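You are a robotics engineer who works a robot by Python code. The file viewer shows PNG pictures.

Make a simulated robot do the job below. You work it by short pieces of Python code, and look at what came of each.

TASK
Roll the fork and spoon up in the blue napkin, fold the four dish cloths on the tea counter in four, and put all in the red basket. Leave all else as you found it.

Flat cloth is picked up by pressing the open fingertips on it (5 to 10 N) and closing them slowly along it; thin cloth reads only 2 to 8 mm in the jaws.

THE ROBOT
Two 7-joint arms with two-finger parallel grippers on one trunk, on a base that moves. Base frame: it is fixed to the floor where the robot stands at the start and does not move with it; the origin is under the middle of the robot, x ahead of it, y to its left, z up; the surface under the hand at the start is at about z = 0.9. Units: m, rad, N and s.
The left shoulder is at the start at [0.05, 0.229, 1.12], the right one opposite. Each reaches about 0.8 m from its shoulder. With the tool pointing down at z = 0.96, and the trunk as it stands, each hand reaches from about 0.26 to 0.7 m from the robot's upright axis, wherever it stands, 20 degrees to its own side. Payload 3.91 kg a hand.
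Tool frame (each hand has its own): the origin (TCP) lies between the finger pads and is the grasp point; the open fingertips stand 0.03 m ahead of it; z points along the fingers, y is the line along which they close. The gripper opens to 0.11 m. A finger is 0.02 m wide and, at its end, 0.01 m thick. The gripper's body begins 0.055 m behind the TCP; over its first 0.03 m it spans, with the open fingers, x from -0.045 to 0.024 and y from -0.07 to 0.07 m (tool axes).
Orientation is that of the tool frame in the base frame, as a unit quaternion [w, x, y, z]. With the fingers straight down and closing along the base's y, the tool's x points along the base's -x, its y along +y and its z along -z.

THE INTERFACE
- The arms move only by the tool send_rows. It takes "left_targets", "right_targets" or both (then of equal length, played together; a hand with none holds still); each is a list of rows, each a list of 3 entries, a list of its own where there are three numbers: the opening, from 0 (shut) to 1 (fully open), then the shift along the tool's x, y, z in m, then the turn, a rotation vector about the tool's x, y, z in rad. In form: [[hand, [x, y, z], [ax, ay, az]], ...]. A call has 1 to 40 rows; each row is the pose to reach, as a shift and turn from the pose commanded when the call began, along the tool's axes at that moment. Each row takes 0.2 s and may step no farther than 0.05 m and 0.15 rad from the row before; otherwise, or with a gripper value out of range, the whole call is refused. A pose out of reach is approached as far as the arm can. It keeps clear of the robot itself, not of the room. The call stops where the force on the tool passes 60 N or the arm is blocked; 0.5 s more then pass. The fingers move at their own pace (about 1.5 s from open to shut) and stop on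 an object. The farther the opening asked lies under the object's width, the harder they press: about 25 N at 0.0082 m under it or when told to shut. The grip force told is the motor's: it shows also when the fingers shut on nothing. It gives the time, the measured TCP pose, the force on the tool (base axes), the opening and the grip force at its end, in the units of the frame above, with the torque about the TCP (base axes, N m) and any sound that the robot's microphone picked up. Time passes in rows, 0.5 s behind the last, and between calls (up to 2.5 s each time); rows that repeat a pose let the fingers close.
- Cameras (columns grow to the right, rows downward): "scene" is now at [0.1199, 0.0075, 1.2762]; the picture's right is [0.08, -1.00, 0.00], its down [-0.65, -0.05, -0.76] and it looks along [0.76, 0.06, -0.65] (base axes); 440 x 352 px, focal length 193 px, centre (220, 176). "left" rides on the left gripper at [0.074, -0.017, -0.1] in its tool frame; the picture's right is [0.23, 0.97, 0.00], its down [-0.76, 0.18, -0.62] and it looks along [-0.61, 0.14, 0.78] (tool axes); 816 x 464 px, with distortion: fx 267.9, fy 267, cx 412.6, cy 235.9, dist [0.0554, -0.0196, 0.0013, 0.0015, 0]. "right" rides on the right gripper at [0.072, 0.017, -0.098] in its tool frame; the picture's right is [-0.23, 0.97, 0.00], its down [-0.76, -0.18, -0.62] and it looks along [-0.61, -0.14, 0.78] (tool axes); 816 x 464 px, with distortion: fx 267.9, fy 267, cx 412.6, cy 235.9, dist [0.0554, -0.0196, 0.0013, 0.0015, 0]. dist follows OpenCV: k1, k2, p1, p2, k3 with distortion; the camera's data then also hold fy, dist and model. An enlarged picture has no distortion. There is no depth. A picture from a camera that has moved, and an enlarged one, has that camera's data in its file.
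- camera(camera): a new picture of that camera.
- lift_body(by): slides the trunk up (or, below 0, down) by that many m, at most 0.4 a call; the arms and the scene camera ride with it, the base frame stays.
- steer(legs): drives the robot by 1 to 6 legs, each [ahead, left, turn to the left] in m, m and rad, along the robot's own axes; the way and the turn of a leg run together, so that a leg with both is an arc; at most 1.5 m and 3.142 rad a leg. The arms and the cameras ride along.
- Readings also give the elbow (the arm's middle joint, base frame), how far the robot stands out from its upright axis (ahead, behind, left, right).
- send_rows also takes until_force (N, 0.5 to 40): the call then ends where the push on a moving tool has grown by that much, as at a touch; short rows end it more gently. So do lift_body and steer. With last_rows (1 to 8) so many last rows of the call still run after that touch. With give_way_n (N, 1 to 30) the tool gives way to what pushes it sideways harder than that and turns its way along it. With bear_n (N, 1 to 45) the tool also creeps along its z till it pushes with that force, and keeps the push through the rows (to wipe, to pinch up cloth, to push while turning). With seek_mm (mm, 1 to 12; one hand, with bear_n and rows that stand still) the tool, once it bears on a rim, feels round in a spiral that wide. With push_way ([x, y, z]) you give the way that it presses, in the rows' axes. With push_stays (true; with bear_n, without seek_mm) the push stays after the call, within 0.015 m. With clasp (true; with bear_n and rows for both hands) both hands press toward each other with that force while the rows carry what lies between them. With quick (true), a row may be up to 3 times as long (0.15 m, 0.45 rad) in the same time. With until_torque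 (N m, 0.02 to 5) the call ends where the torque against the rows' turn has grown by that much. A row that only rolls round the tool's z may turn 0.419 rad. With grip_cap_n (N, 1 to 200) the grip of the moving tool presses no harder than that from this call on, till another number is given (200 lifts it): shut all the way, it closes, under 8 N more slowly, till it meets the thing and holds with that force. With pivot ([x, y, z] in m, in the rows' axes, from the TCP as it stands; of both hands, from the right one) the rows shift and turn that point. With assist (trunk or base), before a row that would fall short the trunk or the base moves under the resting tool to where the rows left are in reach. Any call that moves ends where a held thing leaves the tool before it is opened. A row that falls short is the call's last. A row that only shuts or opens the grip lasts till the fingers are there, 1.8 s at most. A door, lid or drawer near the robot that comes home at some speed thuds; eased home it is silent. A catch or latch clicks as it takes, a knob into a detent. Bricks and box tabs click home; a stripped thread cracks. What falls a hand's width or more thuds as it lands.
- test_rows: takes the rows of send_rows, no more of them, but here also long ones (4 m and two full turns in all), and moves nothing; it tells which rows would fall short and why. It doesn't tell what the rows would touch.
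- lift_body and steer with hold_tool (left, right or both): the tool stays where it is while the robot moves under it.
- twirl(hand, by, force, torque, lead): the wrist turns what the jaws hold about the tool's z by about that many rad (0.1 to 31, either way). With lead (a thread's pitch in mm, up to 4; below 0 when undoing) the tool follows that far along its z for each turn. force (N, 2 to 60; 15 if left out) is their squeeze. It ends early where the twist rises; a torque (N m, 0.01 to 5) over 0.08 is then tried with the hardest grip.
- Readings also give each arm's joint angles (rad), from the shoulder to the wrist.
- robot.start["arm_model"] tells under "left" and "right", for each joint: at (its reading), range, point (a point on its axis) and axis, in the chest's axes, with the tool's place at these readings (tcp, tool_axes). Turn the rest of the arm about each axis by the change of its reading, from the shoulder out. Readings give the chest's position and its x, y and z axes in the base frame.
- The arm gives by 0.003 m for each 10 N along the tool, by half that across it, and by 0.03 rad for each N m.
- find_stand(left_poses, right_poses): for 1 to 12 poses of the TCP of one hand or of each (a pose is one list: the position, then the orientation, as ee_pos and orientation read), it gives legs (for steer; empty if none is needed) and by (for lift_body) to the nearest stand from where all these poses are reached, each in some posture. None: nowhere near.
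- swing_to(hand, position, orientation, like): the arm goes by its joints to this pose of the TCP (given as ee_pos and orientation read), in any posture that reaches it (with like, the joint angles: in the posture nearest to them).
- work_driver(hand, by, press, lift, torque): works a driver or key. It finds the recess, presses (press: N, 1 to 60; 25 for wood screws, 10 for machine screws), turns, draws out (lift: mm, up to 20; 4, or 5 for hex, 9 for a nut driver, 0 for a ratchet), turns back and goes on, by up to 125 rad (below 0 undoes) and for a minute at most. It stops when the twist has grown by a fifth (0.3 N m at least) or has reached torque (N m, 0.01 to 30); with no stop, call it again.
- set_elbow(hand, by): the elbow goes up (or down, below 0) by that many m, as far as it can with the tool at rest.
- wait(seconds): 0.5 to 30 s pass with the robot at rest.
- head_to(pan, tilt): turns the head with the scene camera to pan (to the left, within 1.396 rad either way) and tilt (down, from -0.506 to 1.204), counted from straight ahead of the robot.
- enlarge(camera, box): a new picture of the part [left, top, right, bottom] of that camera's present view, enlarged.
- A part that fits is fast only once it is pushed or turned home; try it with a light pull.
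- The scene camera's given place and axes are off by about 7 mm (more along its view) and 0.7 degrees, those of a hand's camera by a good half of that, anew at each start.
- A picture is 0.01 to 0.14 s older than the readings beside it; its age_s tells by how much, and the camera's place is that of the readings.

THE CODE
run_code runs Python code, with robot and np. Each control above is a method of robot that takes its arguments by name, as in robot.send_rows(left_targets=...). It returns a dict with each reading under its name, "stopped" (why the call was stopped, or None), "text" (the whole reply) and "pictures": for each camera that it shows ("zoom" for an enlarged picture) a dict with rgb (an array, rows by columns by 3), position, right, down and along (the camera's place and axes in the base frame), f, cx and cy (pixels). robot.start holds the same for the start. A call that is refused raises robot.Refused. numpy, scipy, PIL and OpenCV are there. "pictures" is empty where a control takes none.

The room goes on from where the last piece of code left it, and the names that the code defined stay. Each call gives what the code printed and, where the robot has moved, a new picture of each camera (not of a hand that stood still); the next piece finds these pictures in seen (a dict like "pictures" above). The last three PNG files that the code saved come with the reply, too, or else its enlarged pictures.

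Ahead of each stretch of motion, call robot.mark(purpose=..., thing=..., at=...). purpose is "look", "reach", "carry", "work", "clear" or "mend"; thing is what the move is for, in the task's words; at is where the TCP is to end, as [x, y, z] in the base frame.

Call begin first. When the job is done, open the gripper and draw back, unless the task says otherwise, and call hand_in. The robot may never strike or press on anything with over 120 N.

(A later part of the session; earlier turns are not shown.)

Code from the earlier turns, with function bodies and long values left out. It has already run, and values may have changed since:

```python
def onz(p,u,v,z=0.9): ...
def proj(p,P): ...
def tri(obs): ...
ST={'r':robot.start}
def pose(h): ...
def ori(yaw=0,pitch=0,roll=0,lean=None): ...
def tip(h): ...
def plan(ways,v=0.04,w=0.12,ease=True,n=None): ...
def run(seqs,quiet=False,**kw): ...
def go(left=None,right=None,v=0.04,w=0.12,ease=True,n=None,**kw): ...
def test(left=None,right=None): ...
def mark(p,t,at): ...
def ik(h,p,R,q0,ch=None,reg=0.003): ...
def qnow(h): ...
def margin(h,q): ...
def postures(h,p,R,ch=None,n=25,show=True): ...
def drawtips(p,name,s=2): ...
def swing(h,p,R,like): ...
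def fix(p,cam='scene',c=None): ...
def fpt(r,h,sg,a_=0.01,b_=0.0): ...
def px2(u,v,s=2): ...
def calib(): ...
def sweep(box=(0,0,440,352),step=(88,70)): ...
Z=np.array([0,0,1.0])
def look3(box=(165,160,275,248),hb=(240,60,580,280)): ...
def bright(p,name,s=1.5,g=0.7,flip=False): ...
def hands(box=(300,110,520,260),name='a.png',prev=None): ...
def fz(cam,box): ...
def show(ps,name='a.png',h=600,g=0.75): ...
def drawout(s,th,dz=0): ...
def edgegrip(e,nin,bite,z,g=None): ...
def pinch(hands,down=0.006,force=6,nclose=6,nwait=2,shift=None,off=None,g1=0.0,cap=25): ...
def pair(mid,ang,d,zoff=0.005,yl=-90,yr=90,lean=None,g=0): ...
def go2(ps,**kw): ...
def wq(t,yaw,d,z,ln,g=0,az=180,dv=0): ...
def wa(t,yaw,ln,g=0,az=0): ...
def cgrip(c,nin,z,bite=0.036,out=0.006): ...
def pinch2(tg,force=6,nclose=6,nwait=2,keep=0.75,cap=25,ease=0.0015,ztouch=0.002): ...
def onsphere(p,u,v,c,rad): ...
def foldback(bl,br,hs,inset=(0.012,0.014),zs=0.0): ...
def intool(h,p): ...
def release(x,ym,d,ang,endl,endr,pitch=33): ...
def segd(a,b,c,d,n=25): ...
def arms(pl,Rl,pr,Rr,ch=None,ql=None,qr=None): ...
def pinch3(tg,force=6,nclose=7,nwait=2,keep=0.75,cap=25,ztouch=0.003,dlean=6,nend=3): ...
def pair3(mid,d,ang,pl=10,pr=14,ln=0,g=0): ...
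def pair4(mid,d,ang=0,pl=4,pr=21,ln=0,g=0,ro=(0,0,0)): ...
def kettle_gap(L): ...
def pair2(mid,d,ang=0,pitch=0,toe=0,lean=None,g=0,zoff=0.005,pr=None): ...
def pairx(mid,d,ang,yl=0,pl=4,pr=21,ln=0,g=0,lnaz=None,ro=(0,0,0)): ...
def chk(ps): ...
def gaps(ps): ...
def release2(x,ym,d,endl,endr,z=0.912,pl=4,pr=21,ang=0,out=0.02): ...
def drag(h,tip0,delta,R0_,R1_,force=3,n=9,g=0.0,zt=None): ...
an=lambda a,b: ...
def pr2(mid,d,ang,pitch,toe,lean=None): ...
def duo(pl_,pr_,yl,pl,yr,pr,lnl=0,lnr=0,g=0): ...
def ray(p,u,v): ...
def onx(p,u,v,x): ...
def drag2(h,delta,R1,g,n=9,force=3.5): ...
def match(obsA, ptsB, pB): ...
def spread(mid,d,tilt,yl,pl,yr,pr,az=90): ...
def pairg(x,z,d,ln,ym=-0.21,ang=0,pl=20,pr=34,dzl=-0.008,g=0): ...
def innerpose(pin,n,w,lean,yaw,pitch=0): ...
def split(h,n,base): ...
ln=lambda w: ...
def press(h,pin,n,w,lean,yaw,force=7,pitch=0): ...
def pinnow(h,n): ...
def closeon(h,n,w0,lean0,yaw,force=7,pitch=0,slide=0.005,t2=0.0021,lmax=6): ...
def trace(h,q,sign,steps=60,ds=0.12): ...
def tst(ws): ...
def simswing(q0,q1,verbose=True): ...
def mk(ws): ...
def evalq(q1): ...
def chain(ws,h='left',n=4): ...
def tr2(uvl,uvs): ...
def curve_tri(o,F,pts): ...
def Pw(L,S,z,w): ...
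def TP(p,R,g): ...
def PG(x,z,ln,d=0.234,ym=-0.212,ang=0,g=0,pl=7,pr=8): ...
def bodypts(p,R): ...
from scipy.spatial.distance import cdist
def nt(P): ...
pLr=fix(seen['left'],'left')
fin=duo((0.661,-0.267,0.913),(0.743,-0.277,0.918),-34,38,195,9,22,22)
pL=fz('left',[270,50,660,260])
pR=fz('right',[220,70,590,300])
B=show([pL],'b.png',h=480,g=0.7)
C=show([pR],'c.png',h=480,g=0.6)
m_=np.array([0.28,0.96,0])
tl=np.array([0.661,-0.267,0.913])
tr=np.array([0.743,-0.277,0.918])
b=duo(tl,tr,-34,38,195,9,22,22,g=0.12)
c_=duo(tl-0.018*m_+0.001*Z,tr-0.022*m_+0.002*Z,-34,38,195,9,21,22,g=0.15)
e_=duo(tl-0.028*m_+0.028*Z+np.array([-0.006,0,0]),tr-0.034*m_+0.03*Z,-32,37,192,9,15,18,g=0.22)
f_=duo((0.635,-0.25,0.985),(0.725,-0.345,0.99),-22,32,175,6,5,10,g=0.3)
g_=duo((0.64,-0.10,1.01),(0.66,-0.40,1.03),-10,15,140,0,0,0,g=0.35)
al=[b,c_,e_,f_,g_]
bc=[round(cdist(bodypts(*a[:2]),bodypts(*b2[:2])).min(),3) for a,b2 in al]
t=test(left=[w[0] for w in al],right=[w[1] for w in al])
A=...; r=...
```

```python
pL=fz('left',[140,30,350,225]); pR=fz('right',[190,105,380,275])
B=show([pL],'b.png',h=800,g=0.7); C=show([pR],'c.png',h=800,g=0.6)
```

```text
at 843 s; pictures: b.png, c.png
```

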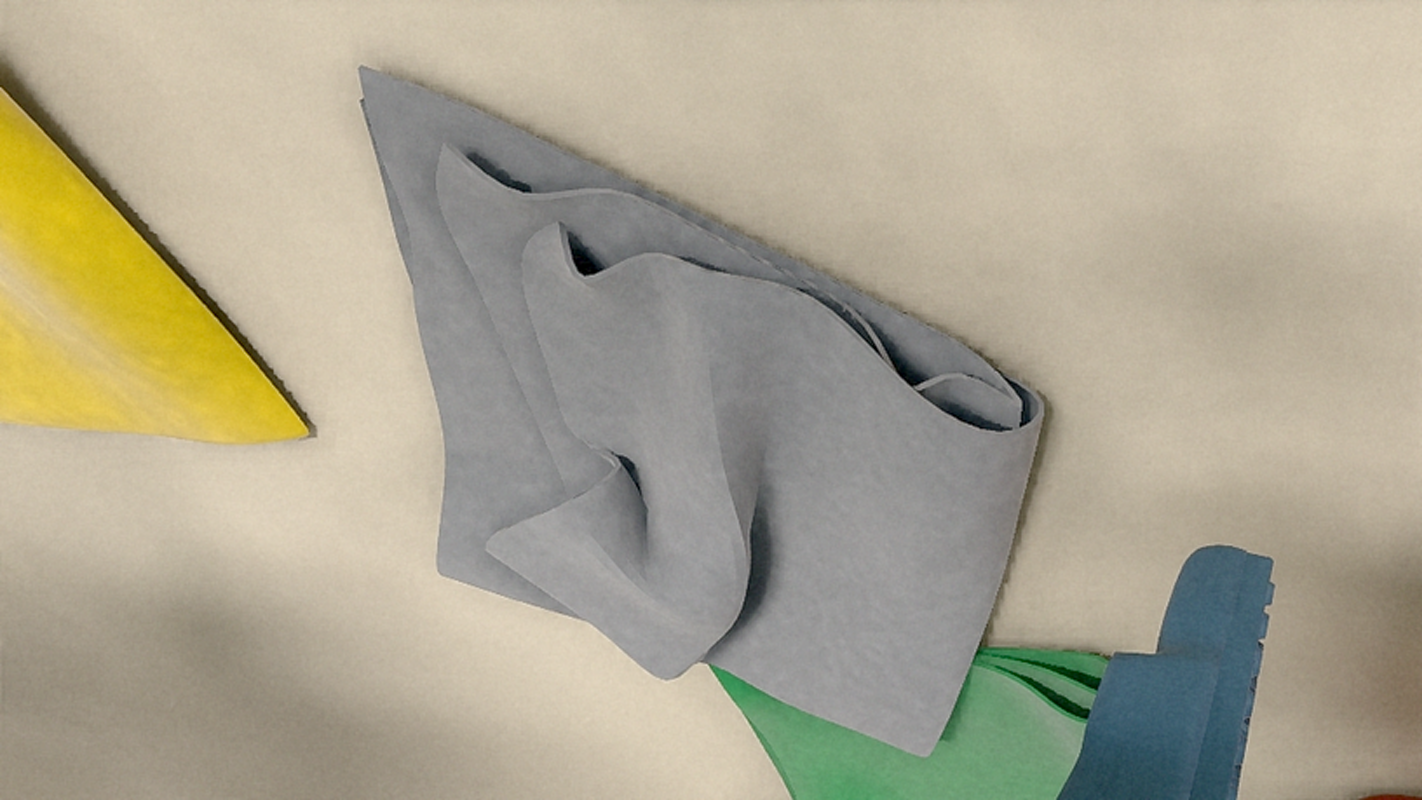

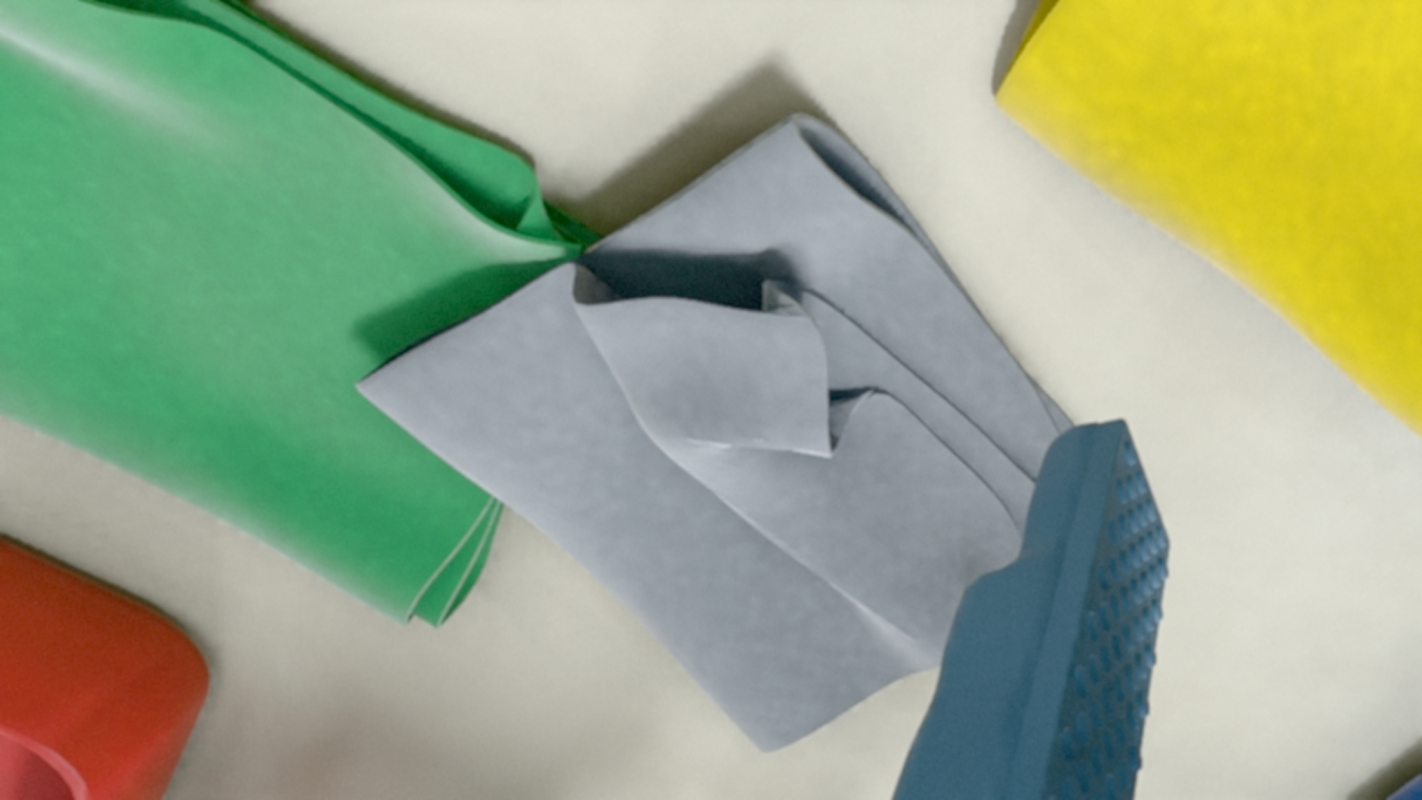

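```python
for nm,o in (('tip',[A(569,347),B(486,546),C(830,456)]),('ridge',[A(487,277),B(668,680),C(577,300)]),('notch',[A(482,407),B(618,462),C(830,395)]),('FR',[A(630,331),B(438,572),C(797,115)]),('foldfar',[A(331,238),B(930,757),C(358,384)]),('foldnear',[A(215,447),B(1035,425),C(768,750)])):
    X,e=tri(o); print(nm,np.round(X,4),np.round(e,4),[np.round(tri([o[i],o[j]])[0],3) for i,j in ((0,1),(0,2),(1,2))])
for nm,o in (('NR',[A(546,584),B(361,66)]),('top inner',[A(511,553),B(444,145)]),('top outer',[A(462,525),B(559,224)])):
    X,e=tri(o); print(nm,np.round(X,4),np.round(e,4))
```

```text
tip [ 0.701  -0.306   0.9381] [0.0063 0.0055 0.0029] [array([ 0.714, -0.317,  0.923]), array([ 0.7  , -0.309,  0.945]), array([ 0.7  , -0.301,  0.935])]
ridge [ 0.755  -0.2939  0.9224] [0.0017 0.0019 0.0002] [array([ 0.754, -0.293,  0.923]), array([ 0.756, -0.294,  0.923]), array([ 0.755, -0.294,  0.921])]
notch [ 0.706  -0.2897  0.9009] [0.0033 0.0041 0.0013] [array([ 0.699, -0.285,  0.909]), array([ 0.708, -0.289,  0.901]), array([ 0.705, -0.291,  0.899])]
FR [ 0.736  -0.3476  0.911 ] [0.003  0.0037 0.0009] [array([ 0.732, -0.345,  0.915]), array([ 0.737, -0.347,  0.912]), array([ 0.735, -0.348,  0.909])]
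foldfar [ 0.7892 -0.2384  0.9124] [0.0014 0.0006 0.0009] [array([ 0.789, -0.238,  0.913]), array([ 0.789, -0.239,  0.913]), array([ 0.789, -0.238,  0.912])]
foldnear [ 0.6773 -0.1863  0.9106] [0.0034 0.003  0.0021] [array([ 0.684, -0.188,  0.904]), array([ 0.677, -0.189,  0.913]), array([ 0.676, -0.184,  0.908])]
NR [ 0.6234 -0.2961  0.9017] [0.0036 0.0036]
top inner [ 0.6337 -0.2855  0.9056] [0.0033 0.0033]
top outer [ 0.6461 -0.2708  0.906 ] [0.0028 0.0028]
at 843 s; pictures: none, as the robot has not moved
```

```python
p1=fz('scene',[105,95,225,170]); A=show([p1],'a.png',h=800,g=0.7)
pL=fz('left',[380,200,720,340]); B=show([pL],'b.png',h=600,g=0.7)
pR=fz('right',[0,140,230,400]); C=show([pR],'c.png',h=600,g=0.6)
```

```text
at 843 s; pictures: a.png, b.png, c.png
```

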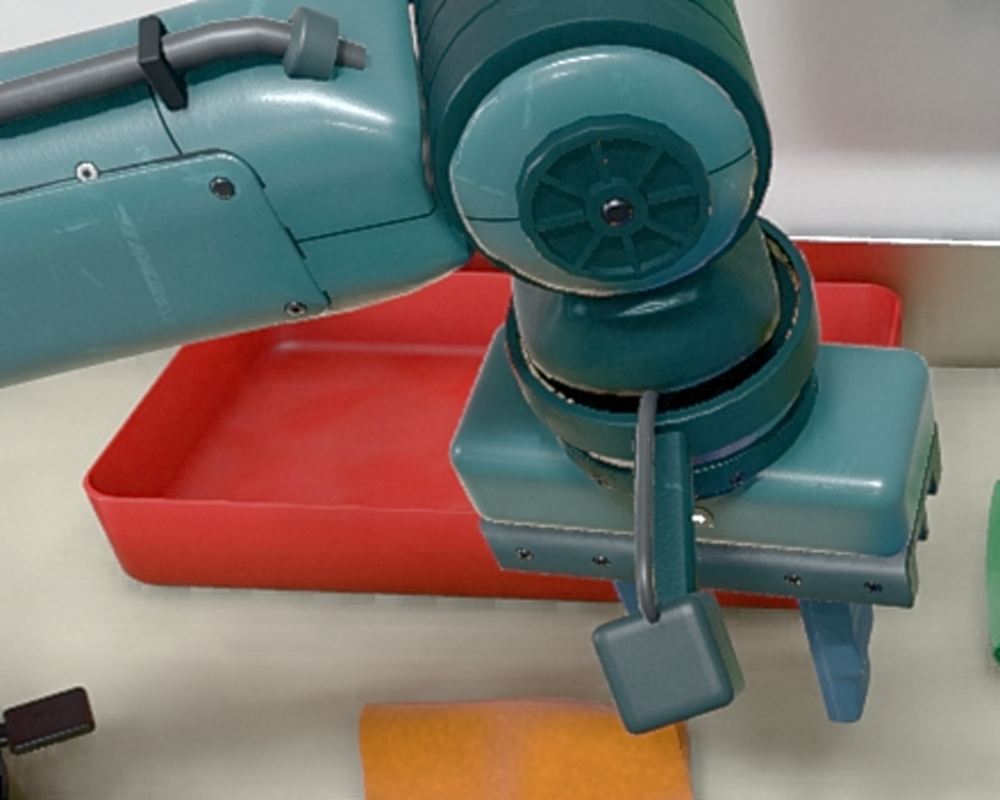

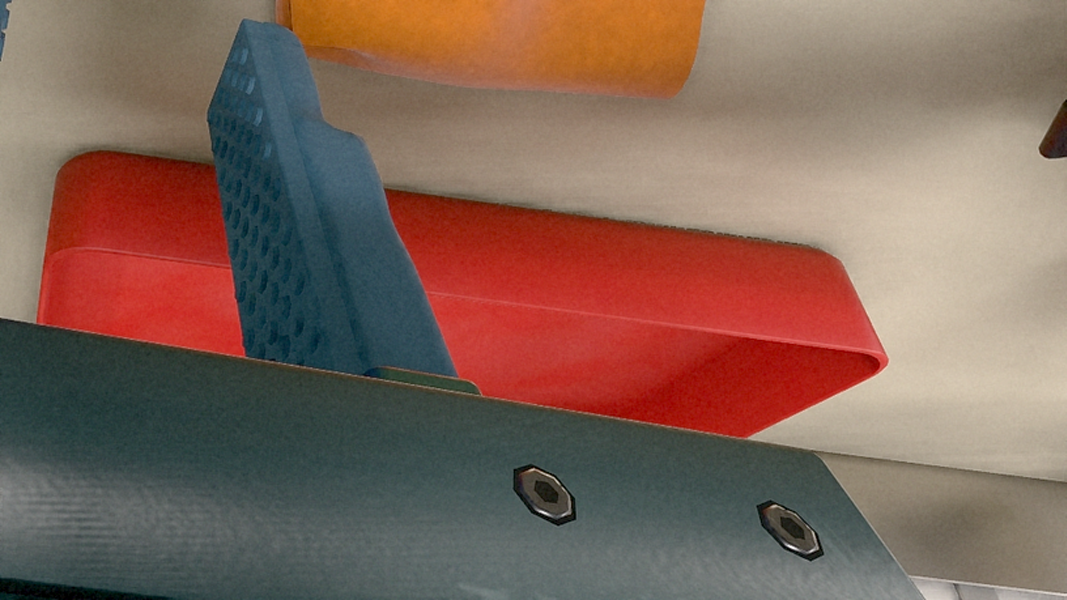

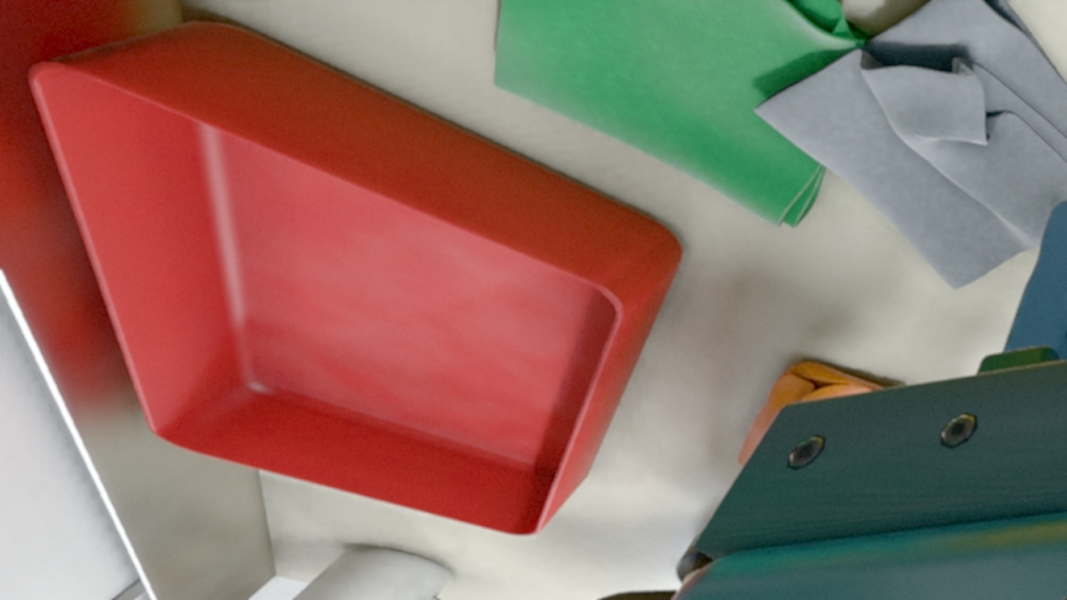

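```python
for nm,o in (('rim NL',[A(88,492),B(885,358),C(533,533)]),('rim NR',[B(55,253),C(616,297)]),('rim FR',[A(895,288),C(33,68)])):
    X,e=tri(o); print(nm,np.round(X,4),np.round(e,4))
for z in (0.94,0.945,0.95):
    print(z,'A near',np.round(onz(*A(300,503),z),3),'B near',np.round(onz(*B(600,314),z),3),'C near',np.round(onz(*C(585,410),z+0.005),3),'C right',np.round(onz(*C(350,181),z+0.005),3),'C left',np.round(onz(*C(350,490),z+0.005),3),'C far',np.round(onz(*C(90,260),z+0.005),3),'A far',np.round(onz(*A(490,273),z),3),'A left',np.round(onz(*A(140,410),z),3))
print('base', [np.round(onz(*A(*uv),0.894),3) for uv in ((140,582),(400,594),(780,606))],[np.round(onz(*B(*uv),0.894),3) for uv in ((100,151),(500,204),(810,247))],[np.round(onz(*C(*uv),0.899),3) for uv in ((200,21),(450,121),(660,215))])
print('floor', [np.round(onz(*A(*uv),0.898),3) for uv in ((280,348),(470,355),(215,430))],[np.round(onz(*C(*uv),0.903),3) for uv in ((210,130),(255,387),(400,435),(535,468),(560,370))])
ps_=fix(robot.camera(camera='scene')['pictures']['scene'])
for x in (0.88,0.89,0.90): print('box',np.round(onx(ps_,189,78,x),3),np.round(onx(ps_,287,81,x),3),'knob',np.round(onx(ps_,212,51,x-0.04),3))
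```

```text
rim NL [0.828  0.204  0.9438] [0.0027 0.008  0.007 ]
rim NR [ 0.8078 -0.1191  0.945 ] [0.0023 0.0023]
rim FR [ 0.99   -0.1274  0.9442] [0.0001 0.0001]
0.94 A near [0.824 0.118 0.94 ] B near [0.834 0.097 0.94 ] C near [ 0.808 -0.01   0.945] C right [ 0.902 -0.133  0.945] C left [0.92  0.182 0.945] C far [ 0.998 -0.006  0.945] A far [1.01  0.075 0.94 ] A left [0.891 0.208 0.94 ]
0.945 A near [0.817 0.114 0.945] B near [0.825 0.092 0.945] C near [ 0.805 -0.021  0.95 ] C right [ 0.897 -0.141  0.95 ] C left [0.914 0.167 0.95 ] C far [ 0.991 -0.017  0.95 ] A far [1.001 0.073 0.945] A left [0.883 0.204 0.945]
0.95 A near [0.811 0.111 0.95 ] B near [0.817 0.086 0.95 ] C near [ 0.803 -0.031  0.955] C right [ 0.892 -0.149  0.955] C left [0.909 0.152 0.955] C far [ 0.985 -0.027  0.955] A far [0.992 0.07  0.95 ] A left [0.876 0.199 0.95 ]
base [array([0.827, 0.203, 0.894]), array([0.819, 0.086, 0.894]), array([ 0.812, -0.081,  0.894])] [array([ 0.813, -0.105,  0.894]), array([0.828, 0.064, 0.894]), array([0.841, 0.204, 0.894])] [array([ 0.988, -0.13 ,  0.899]), array([ 0.905, -0.134,  0.899]), array([ 0.818, -0.132,  0.899])]
floor [array([1.008, 0.192, 0.898]), array([1.002, 0.093, 0.898]), array([0.935, 0.203, 0.898])] [array([ 0.99 , -0.066,  0.903]), array([1.002, 0.18 , 0.903]), array([0.929, 0.192, 0.903]), array([0.85 , 0.186, 0.903]), array([0.846, 0.04 , 0.903])]
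box [ 0.88  -0.067  1.141] [ 0.88  -0.357  1.134] knob [ 0.84  -0.138  1.22 ]
box [ 0.89  -0.065  1.138] [ 0.89 -0.36  1.13] knob [ 0.85  -0.137  1.217]
box [ 0.9   -0.064  1.134] [ 0.9   -0.364  1.127] knob [ 0.86  -0.137  1.215]
at 843 s; pictures: none, as the robot has not moved
```

```python
def dirv(a): return np.array([np.cos(np.radians(a)),np.sin(np.radians(a)),0.])
yawL=-25; nL=dirv(yawL-90); sp=np.array([0.731,-0.2065,0.897]); wL=0.042
pin=sp+nL*0.029
P1=innerpose(pin+0.065*Z,nL,wL,3,yawL+2,4); P2=innerpose(pin+0.032*Z,nL,wL,3.6,yawL); P3=innerpose(pin,nL,wL,3.6,yawL); P4=innerpose(pin,nL,0,8,yawL)
Rn=(pose('right')[0],pose('right')[1],0)
print(gaps([(p,Rn) for p in (P1,P2,P3,P4)]),[round(cdist(bodypts(*p[:2]),bodypts(*Rn[:2])).min(),3) for p in (P1,P2,P3,P4)])
t=test(left=[P1,P2,P3,P4]); chain([(q[0]+q[1].apply([0,0,0.03]),q[1]) for q in (P1,P2,P3,P4)],'left')
if 'every row' in t['text']:
    mark('reach','grey dish cloth',P3[0])
    r=go(left=[P1,P2],v=[0.035,0.018])
    pL=fz('left',[250,60,600,280]); B=show([pL],'b.png',h=600,g=0.7)
```

```text
[(np.float64(0.212), np.float64(0.217), np.float64(0.0)), (np.float64(0.218), np.float64(0.237), np.float64(0.0)), (np.float64(0.227), np.float64(0.24), np.float64(0.0)), (np.float64(0.223), np.float64(0.243), np.float64(0.0))] [np.float64(0.065), np.float64(0.088), np.float64(0.114), np.float64(0.104)]
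every row is in reach
[ 1.44 -0.06 -1.42  0.9   1.38 -1.53  0.54] 0.0 [0.525 0.033 1.172]
[ 1.4  -0.14 -1.43  0.71  1.39 -1.52  0.4 ] 0.0 [0.519 0.009 1.16 ]
[ 1.35 -0.16 -1.45  0.66  1.37 -1.47  0.38] 0.0 [0.515 0.003 1.145]
[ 1.33 -0.17 -1.42  0.66  1.41 -1.45  0.37] 0.0 [0.514 0.    1.142]
t=845.4 stopped=None
 left tcp [ 0.7283 -0.2115  0.9577] tip [ 0.7277 -0.213   0.9277] F [0.1, -0.2, 0.2] w 0.0426 gf 0.1 elbow [0.52, 0.0102, 1.1601] q [ 1.4  -0.13 -1.44  0.72  1.39 -1.52  0.41]
  | left joints allow a turn about the tool's z of: [3.316, -2.618] stops so far: 2
at 845 s; pictures: scene, left, b.png
```

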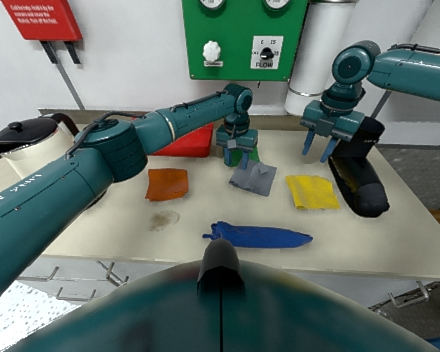

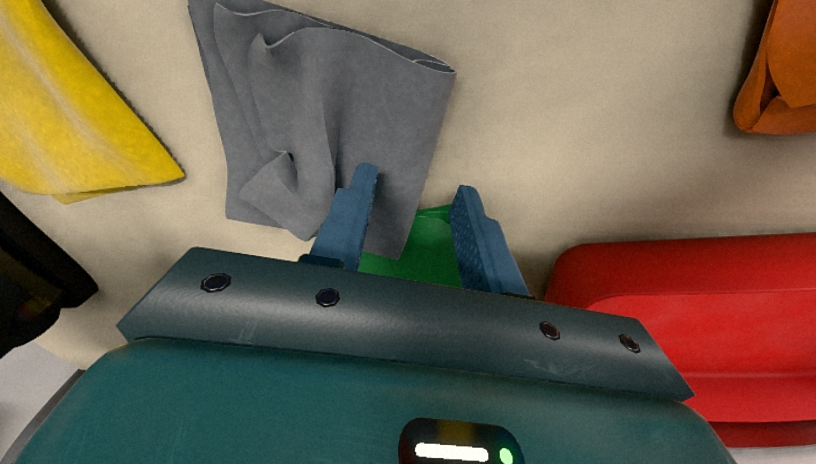

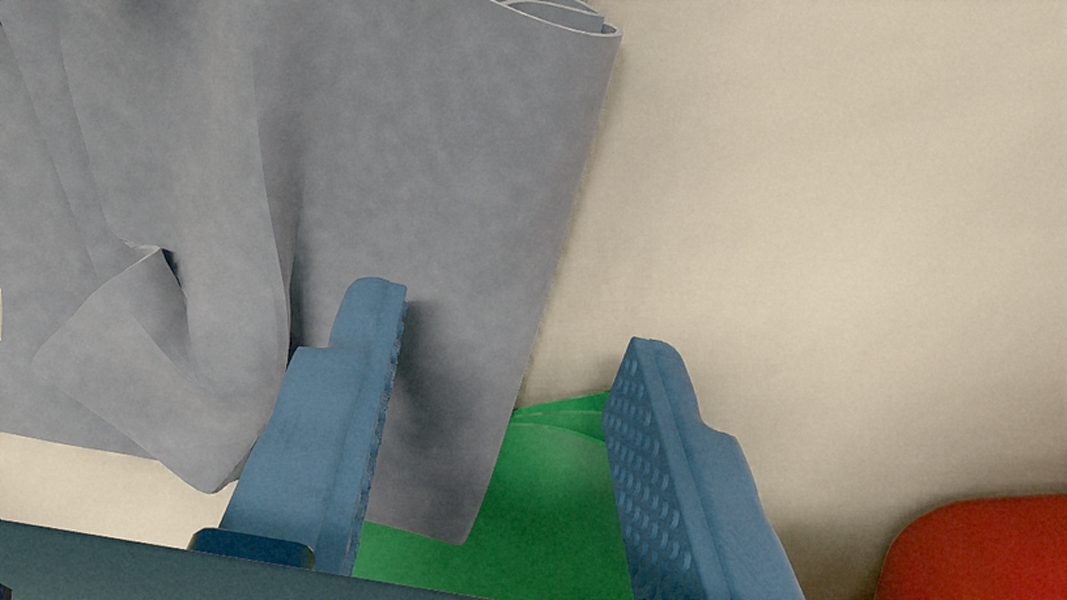

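```python
tL=dirv(yawL)
def ntL(P): 
    d=P-pin; return np.round(P[:2],4),'out %.4f t %.4f'%(-d@nL,d@tL)
for nm,uv,z in (('near',(621,36),0.904),('mid',(555,275),0.904),('mid2',(525,375),0.904),('far',(464,543),0.912),('green',(515,410),0.896),('green',(605,391),0.896)):
    print(nm,*ntL(onz(*B(*uv),z)))
```

```text
near [ 0.6799 -0.1833] out 0.0284 t -0.0561
mid [ 0.7224 -0.2025] out 0.0290 t -0.0095
mid2 [ 0.7461 -0.2138] out 0.0287 t 0.0167
far [ 0.7907 -0.2393] out 0.0245 t 0.0680
green [ 0.7606 -0.2196] out 0.0296 t 0.0323
green [ 0.7589 -0.1957] out 0.0506 t 0.0207
at 845 s; pictures: none, as the robot has not moved
```

```python
pin=pin+0.004*tL
def press4(h,pin,n,w,lean,yaw,force=7,pitch=0):
    P=innerpose(pin+0.022*Z,n,w,lean,yaw,pitch); base=np.array(ST['r'][h+'_ft_torque'])
    r=run({h:[P,innerpose(pin+0.012*Z,n,w,lean,yaw,pitch),innerpose(pin+0.005*Z,n,w,lean,yaw,pitch)]+[innerpose(pin+0.002*Z,n,w,lean,yaw,pitch)]*4},bear_n=force,quiet=True)
    cop=split(h,n,base); print('F',r[h+'_ft_force'],'cop',cop,'tip',tip(h),r['stopped']); return cop
cop=press4('left',pin,nL,wL,3.6,yawL)
pL=fz('left',[250,60,600,280]); B=show([pL],'b.png',h=500,g=0.7)
```

```text
F [-0.7, 0.5, 6.5] cop -0.0118 tip [ 0.73105442 -0.21579317  0.89605427] None
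at 847 s; pictures: scene, left, b.png
```

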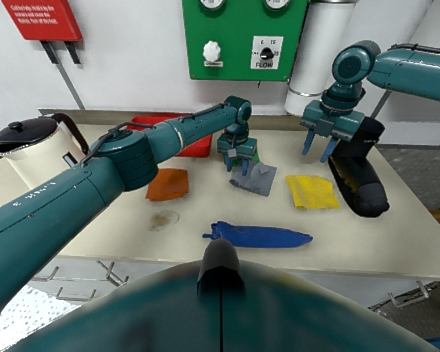

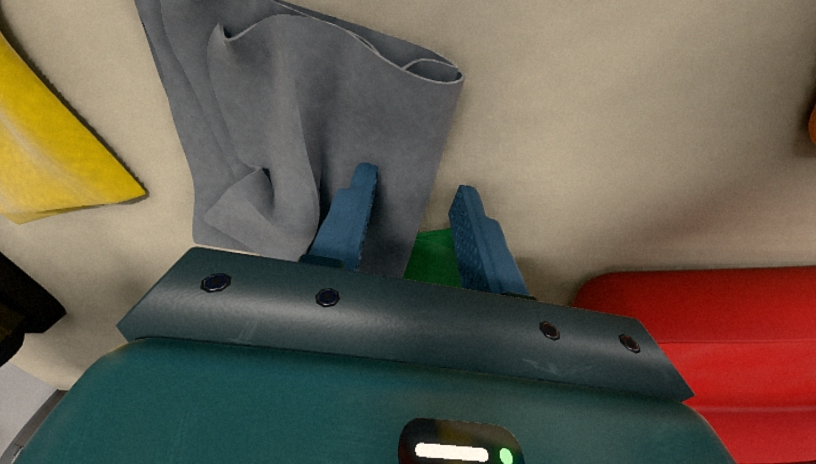

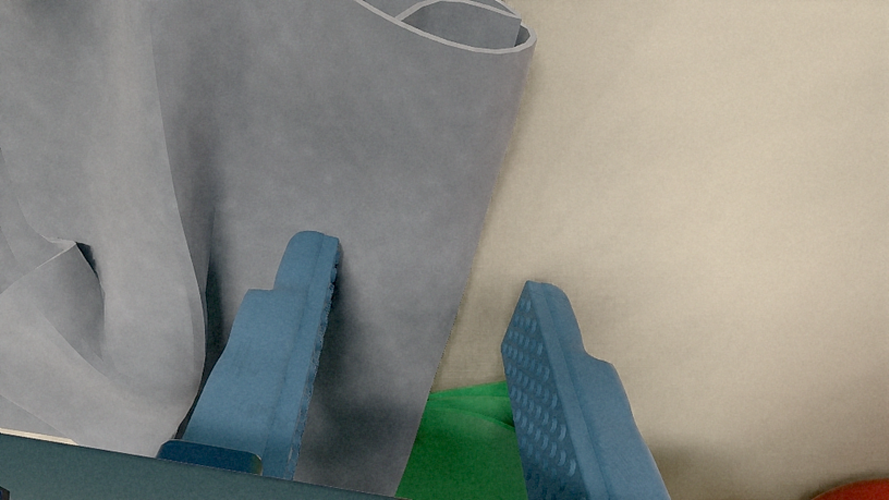

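```python
r=closeon('left',nL,wL,3.4,yawL,slide=0.003,t2=0.0036,lmax=8)
pL=fz('left',[250,40,600,280]); B=show([pL],'b.png',h=600,g=0.7)
p1=fz('scene',[205,130,305,210]); A=show([p1],'a.png',h=600,g=0.7)
```

```text
t=849.2 stopped=None
 left tcp [ 0.726  -0.2282  0.9279] tip [ 0.7242 -0.2322  0.8982] F [0.5, 0.3, 6.4] w 0.0036 gf 5.4 elbow [0.512, -0.0058, 1.1419] q [ 1.33 -0.19 -1.39  0.6   1.39 -1.45  0.33]
  | left joints allow a turn about the tool's z of: [3.316, -2.618] stops so far: 2
at 849 s; pictures: scene, left, b.png, a.png
```

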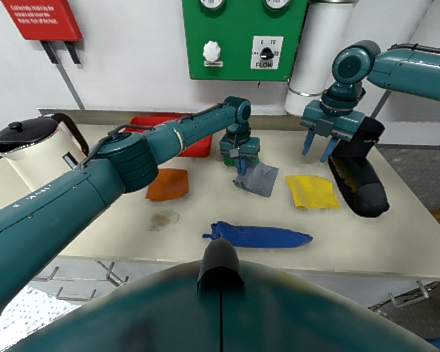

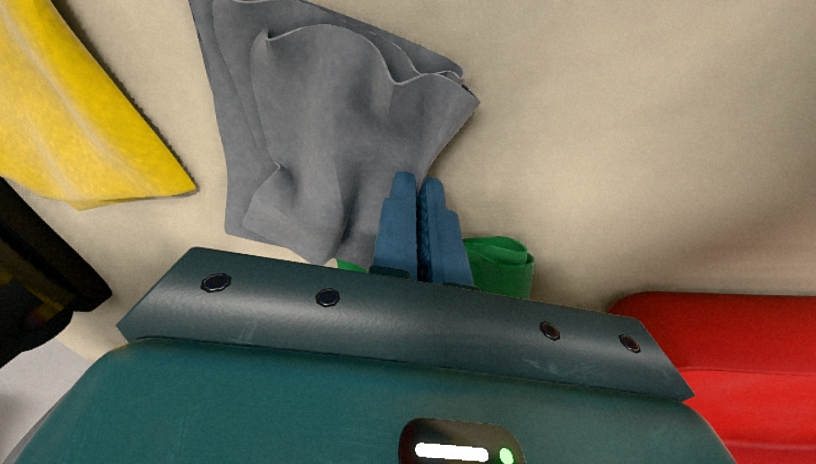

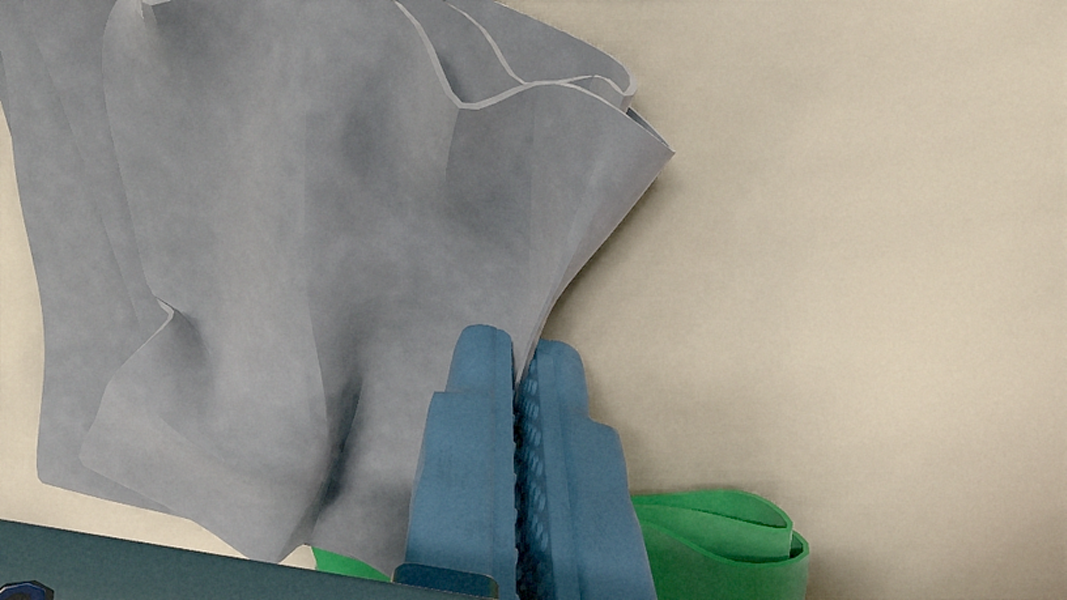

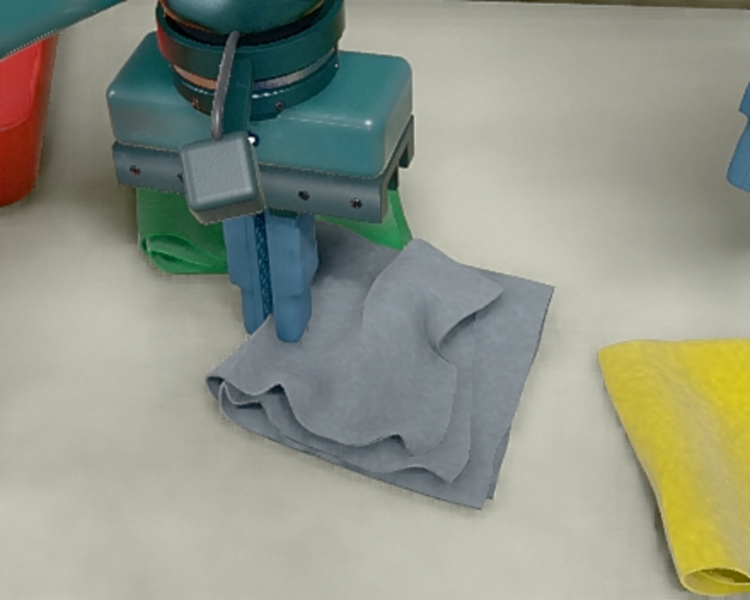

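```python
tl=tip('left')
U1=TP(tl+np.array([-0.008,0.0,0.035]),ori(-24,0,lean=(-115,8)),0); U2=TP(tl+np.array([-0.018,0.005,0.075]),ori(-18,0,lean=(-100,8)),0)
print(gaps([(U1,Rn),(U2,Rn)]),[round(cdist(bodypts(*p[:2]),bodypts(*Rn[:2])).min(),3) for p in (U1,U2)])
mark('carry','grey dish cloth',(0.885,-0.02,0.945))
r=go(left=[U1,U2],v=0.018)
pL=fz('left',[230,20,600,280]); B=show([pL],'b.png',h=600,g=0.7)
p1=fz('scene',[205,120,305,210]); A=show([p1],'a.png',h=700,g=0.7)
pR=fz('right',[150,100,400,330]); C=show([pR],'c.png',h=600,g=0.6)
```

```text
[(np.float64(0.212), np.float64(0.236), np.float64(0.0)), (np.float64(0.208), np.float64(0.213), np.float64(0.0))] [np.float64(0.072), np.float64(0.048)]
t=850.8 stopped=None
 left tcp [ 0.706  -0.2237  1.001 ] tip [ 0.7052 -0.2278  0.9713] F [0.2, -0.3, -0.1] w 0.0036 gf 4.9 elbow [0.5241, 0.0368, 1.1628] q [ 1.41 -0.05 -1.33  0.95  1.39 -1.58  0.66]
  | left joints allow a turn about the tool's z of: [3.665, -2.269] stops so far: 2
at 851 s; pictures: scene, left, b.png, a.png, c.png
```

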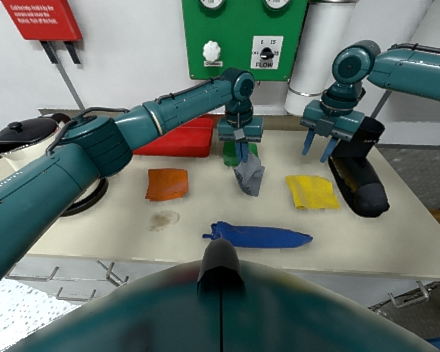

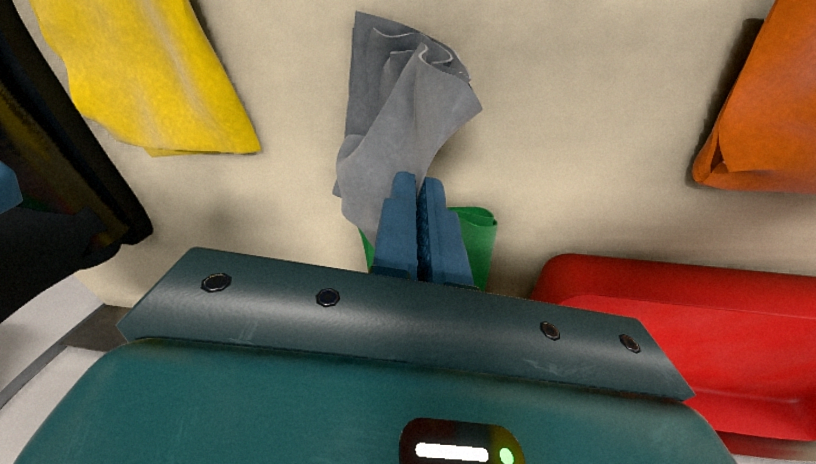

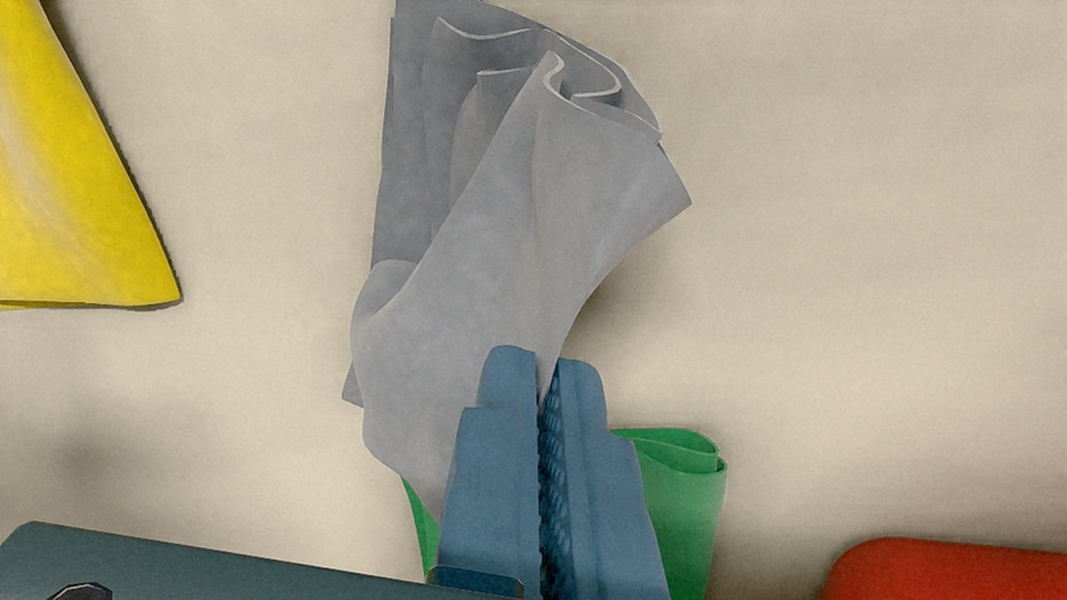

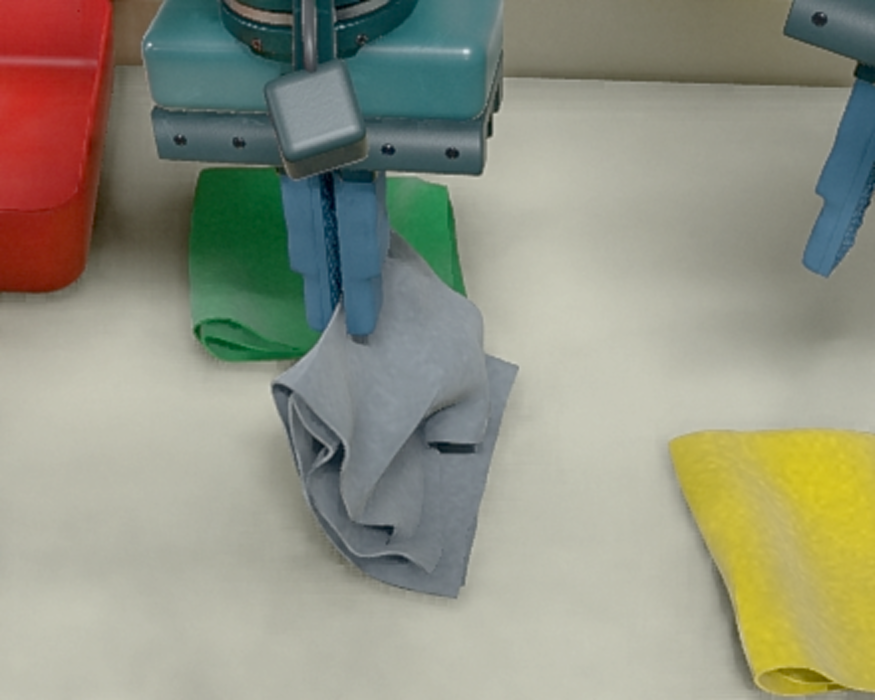

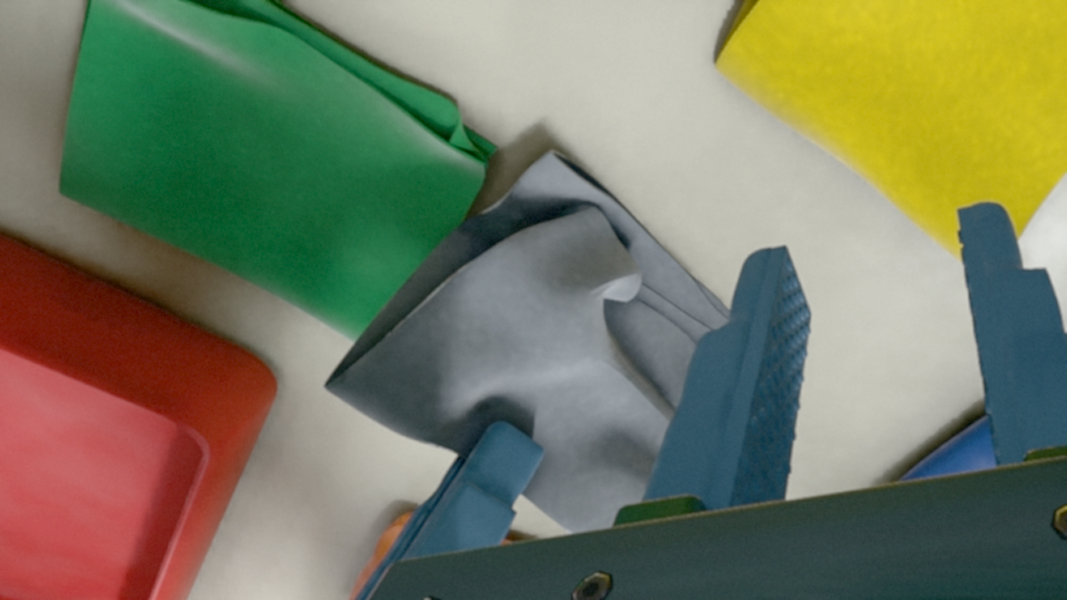

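```python
U3=TP((0.70,-0.205,1.03),ori(0,0,lean=(-80,7)),0); U4=TP((0.725,-0.14,1.055),ori(40,0,lean=(-30,14)),0)
U5=TP((0.79,-0.03,1.065),ori(80,0,lean=(-3,32)),0); U6=TP((0.88,-0.005,1.04),ori(86.7,0,lean=(-3.3,45)),0); U7=TP((0.94,-0.015,1.0),ori(86.7,0,lean=(-3.3,48)),0); U8=TP((0.90,-0.025,0.92),ori(86.7,0,lean=(-3.3,33)),0)
al=[U3,U4,U5,U6,U7,U8]
print(gaps([(p,Rn) for p in al]),[round(cdist(bodypts(*p[:2]),bodypts(*Rn[:2])).min(),3) for p in al])
t=test(left=al); chain([(q[0]+q[1].apply([0,0,0.03]),q[1]) for q in al],'left')
r=go(left=[U3,U4],v=0.028,w=0.11)
pL=fz('left',[230,20,600,280]); B=show([pL],'b.png',h=600,g=0.7)
p1=fz('scene',[180,100,280,190]); A=show([p1],'a.png',h=700,g=0.7)
```

```text
[(np.float64(0.218), np.float64(0.197), np.float64(0.0)), (np.float64(0.282), np.float64(0.15), np.float64(0.0)), (np.float64(0.377), np.float64(0.119), np.float64(0.0)), (np.float64(0.41), np.float64(0.108), np.float64(0.0)), (np.float64(0.415), np.float64(0.125), np.float64(0.0)), (np.float64(0.411), np.float64(0.136), np.float64(0.0))] [np.float64(0.054), np.float64(0.135), np.float64(0.273), np.float64(0.31), np.float64(0.33), np.float64(0.326)]
every row is in reach
[ 1.48  0.04 -1.28  1.11  1.4  -1.67  1.04] 0.0 [0.529 0.064 1.188]
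[ 1.47  0.25 -1.23  1.36  1.28 -1.65  1.74] 0.0 [0.523 0.13  1.186]
[ 1.39  0.5  -1.18  1.54  0.96 -1.51  2.32] 0.0 [0.497 0.204 1.167]
[ 1.32  0.47 -1.19  1.3   0.76 -1.16  2.33] 0.0 [0.497 0.194 1.145]
[ 1.31  0.28 -1.21  0.9   0.72 -0.92  2.23] 0.0 [0.513 0.139 1.137]
[ 1.25  0.21 -1.21  0.79  0.86 -1.04  2.13] 0.0 [0.513 0.118 1.12 ]
t=853.4 stopped=None
 left tcp [ 0.7189 -0.1356  1.0832] tip [ 0.7252 -0.1392  1.0541] F [-0.2, -0.2, 0.1] w 0.0036 gf 5.1 elbow [0.5231, 0.133, 1.1911] q [ 1.49  0.26 -1.26  1.36  1.3  -1.63  1.75]
  | left joints allow a turn about the tool's z of: [4.712, -1.222] stops so far: 2
at 854 s; pictures: scene, left, b.png, a.png
```

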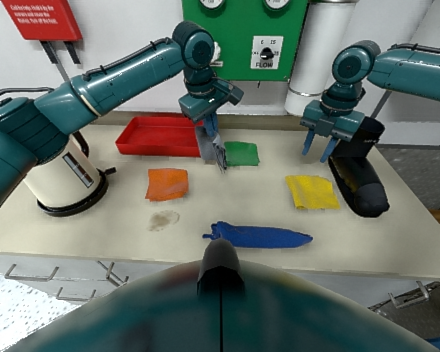

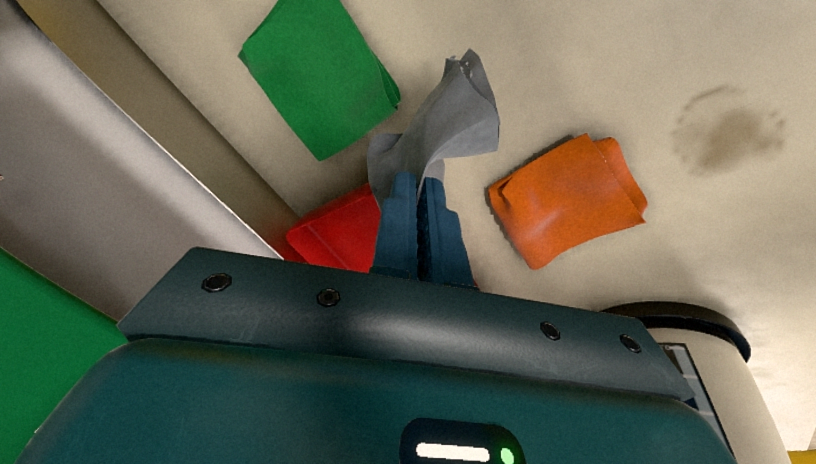

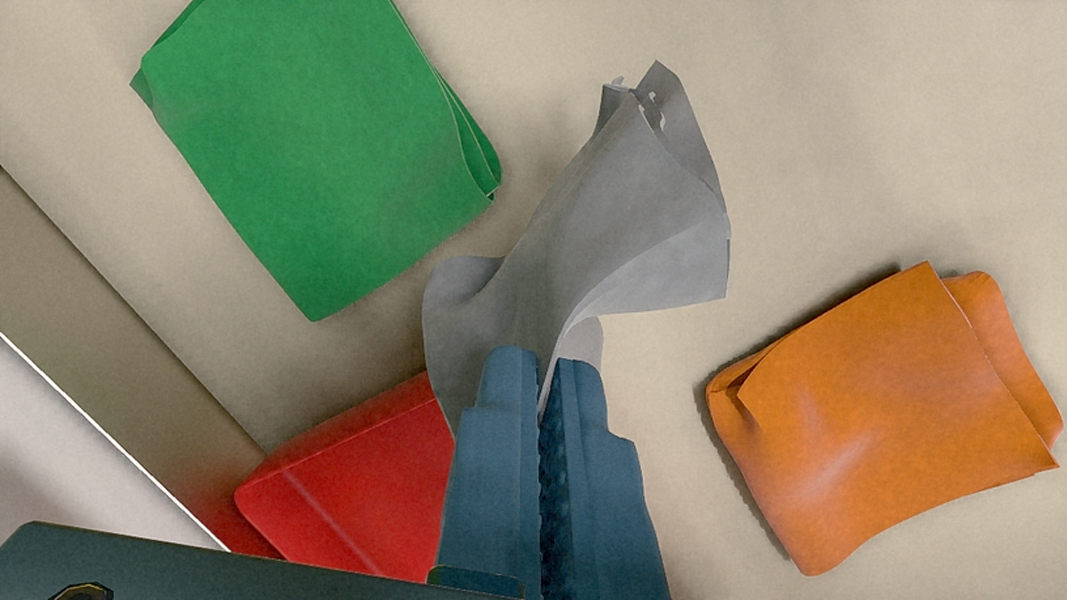

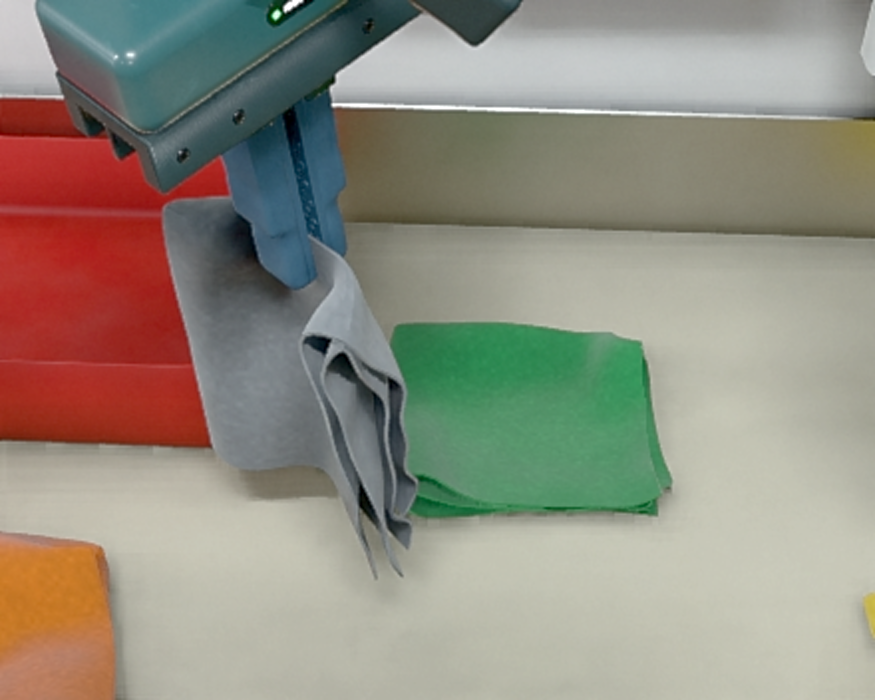

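```python
pr_=robot.camera(camera='right')['pictures']['right']; print(proj(pr_,[(0.725,-0.139,1.05),(0.725,-0.139,0.95),(0.77,-0.1,0.95),(0.68,-0.18,0.95)]))
pR=fz('right',[130,220,380,400]); C=show([pR],'c.png',h=600,g=0.6)
for nm,o in (('spine near',[A(302,335),B(726,297)]),('bottom near',[A(402,575),B(657,61)])):
    print(nm,tri(o))
```

```text
[[167.04659689 379.32146268]
 [230.73876637 288.07003605]
 [179.18365676 290.73448898]
 [282.9749951  284.4912548 ]]
spine near (array([ 0.67613182, -0.1396776 ,  1.05908023]), [np.float64(0.00046799090036281105), np.float64(0.0004679909003627514)])
bottom near (array([ 0.68319468, -0.17502012,  0.94000575]), [np.float64(0.0002934378950537791), np.float64(0.00029343789505373546)])
at 854 s; pictures: c.png
```

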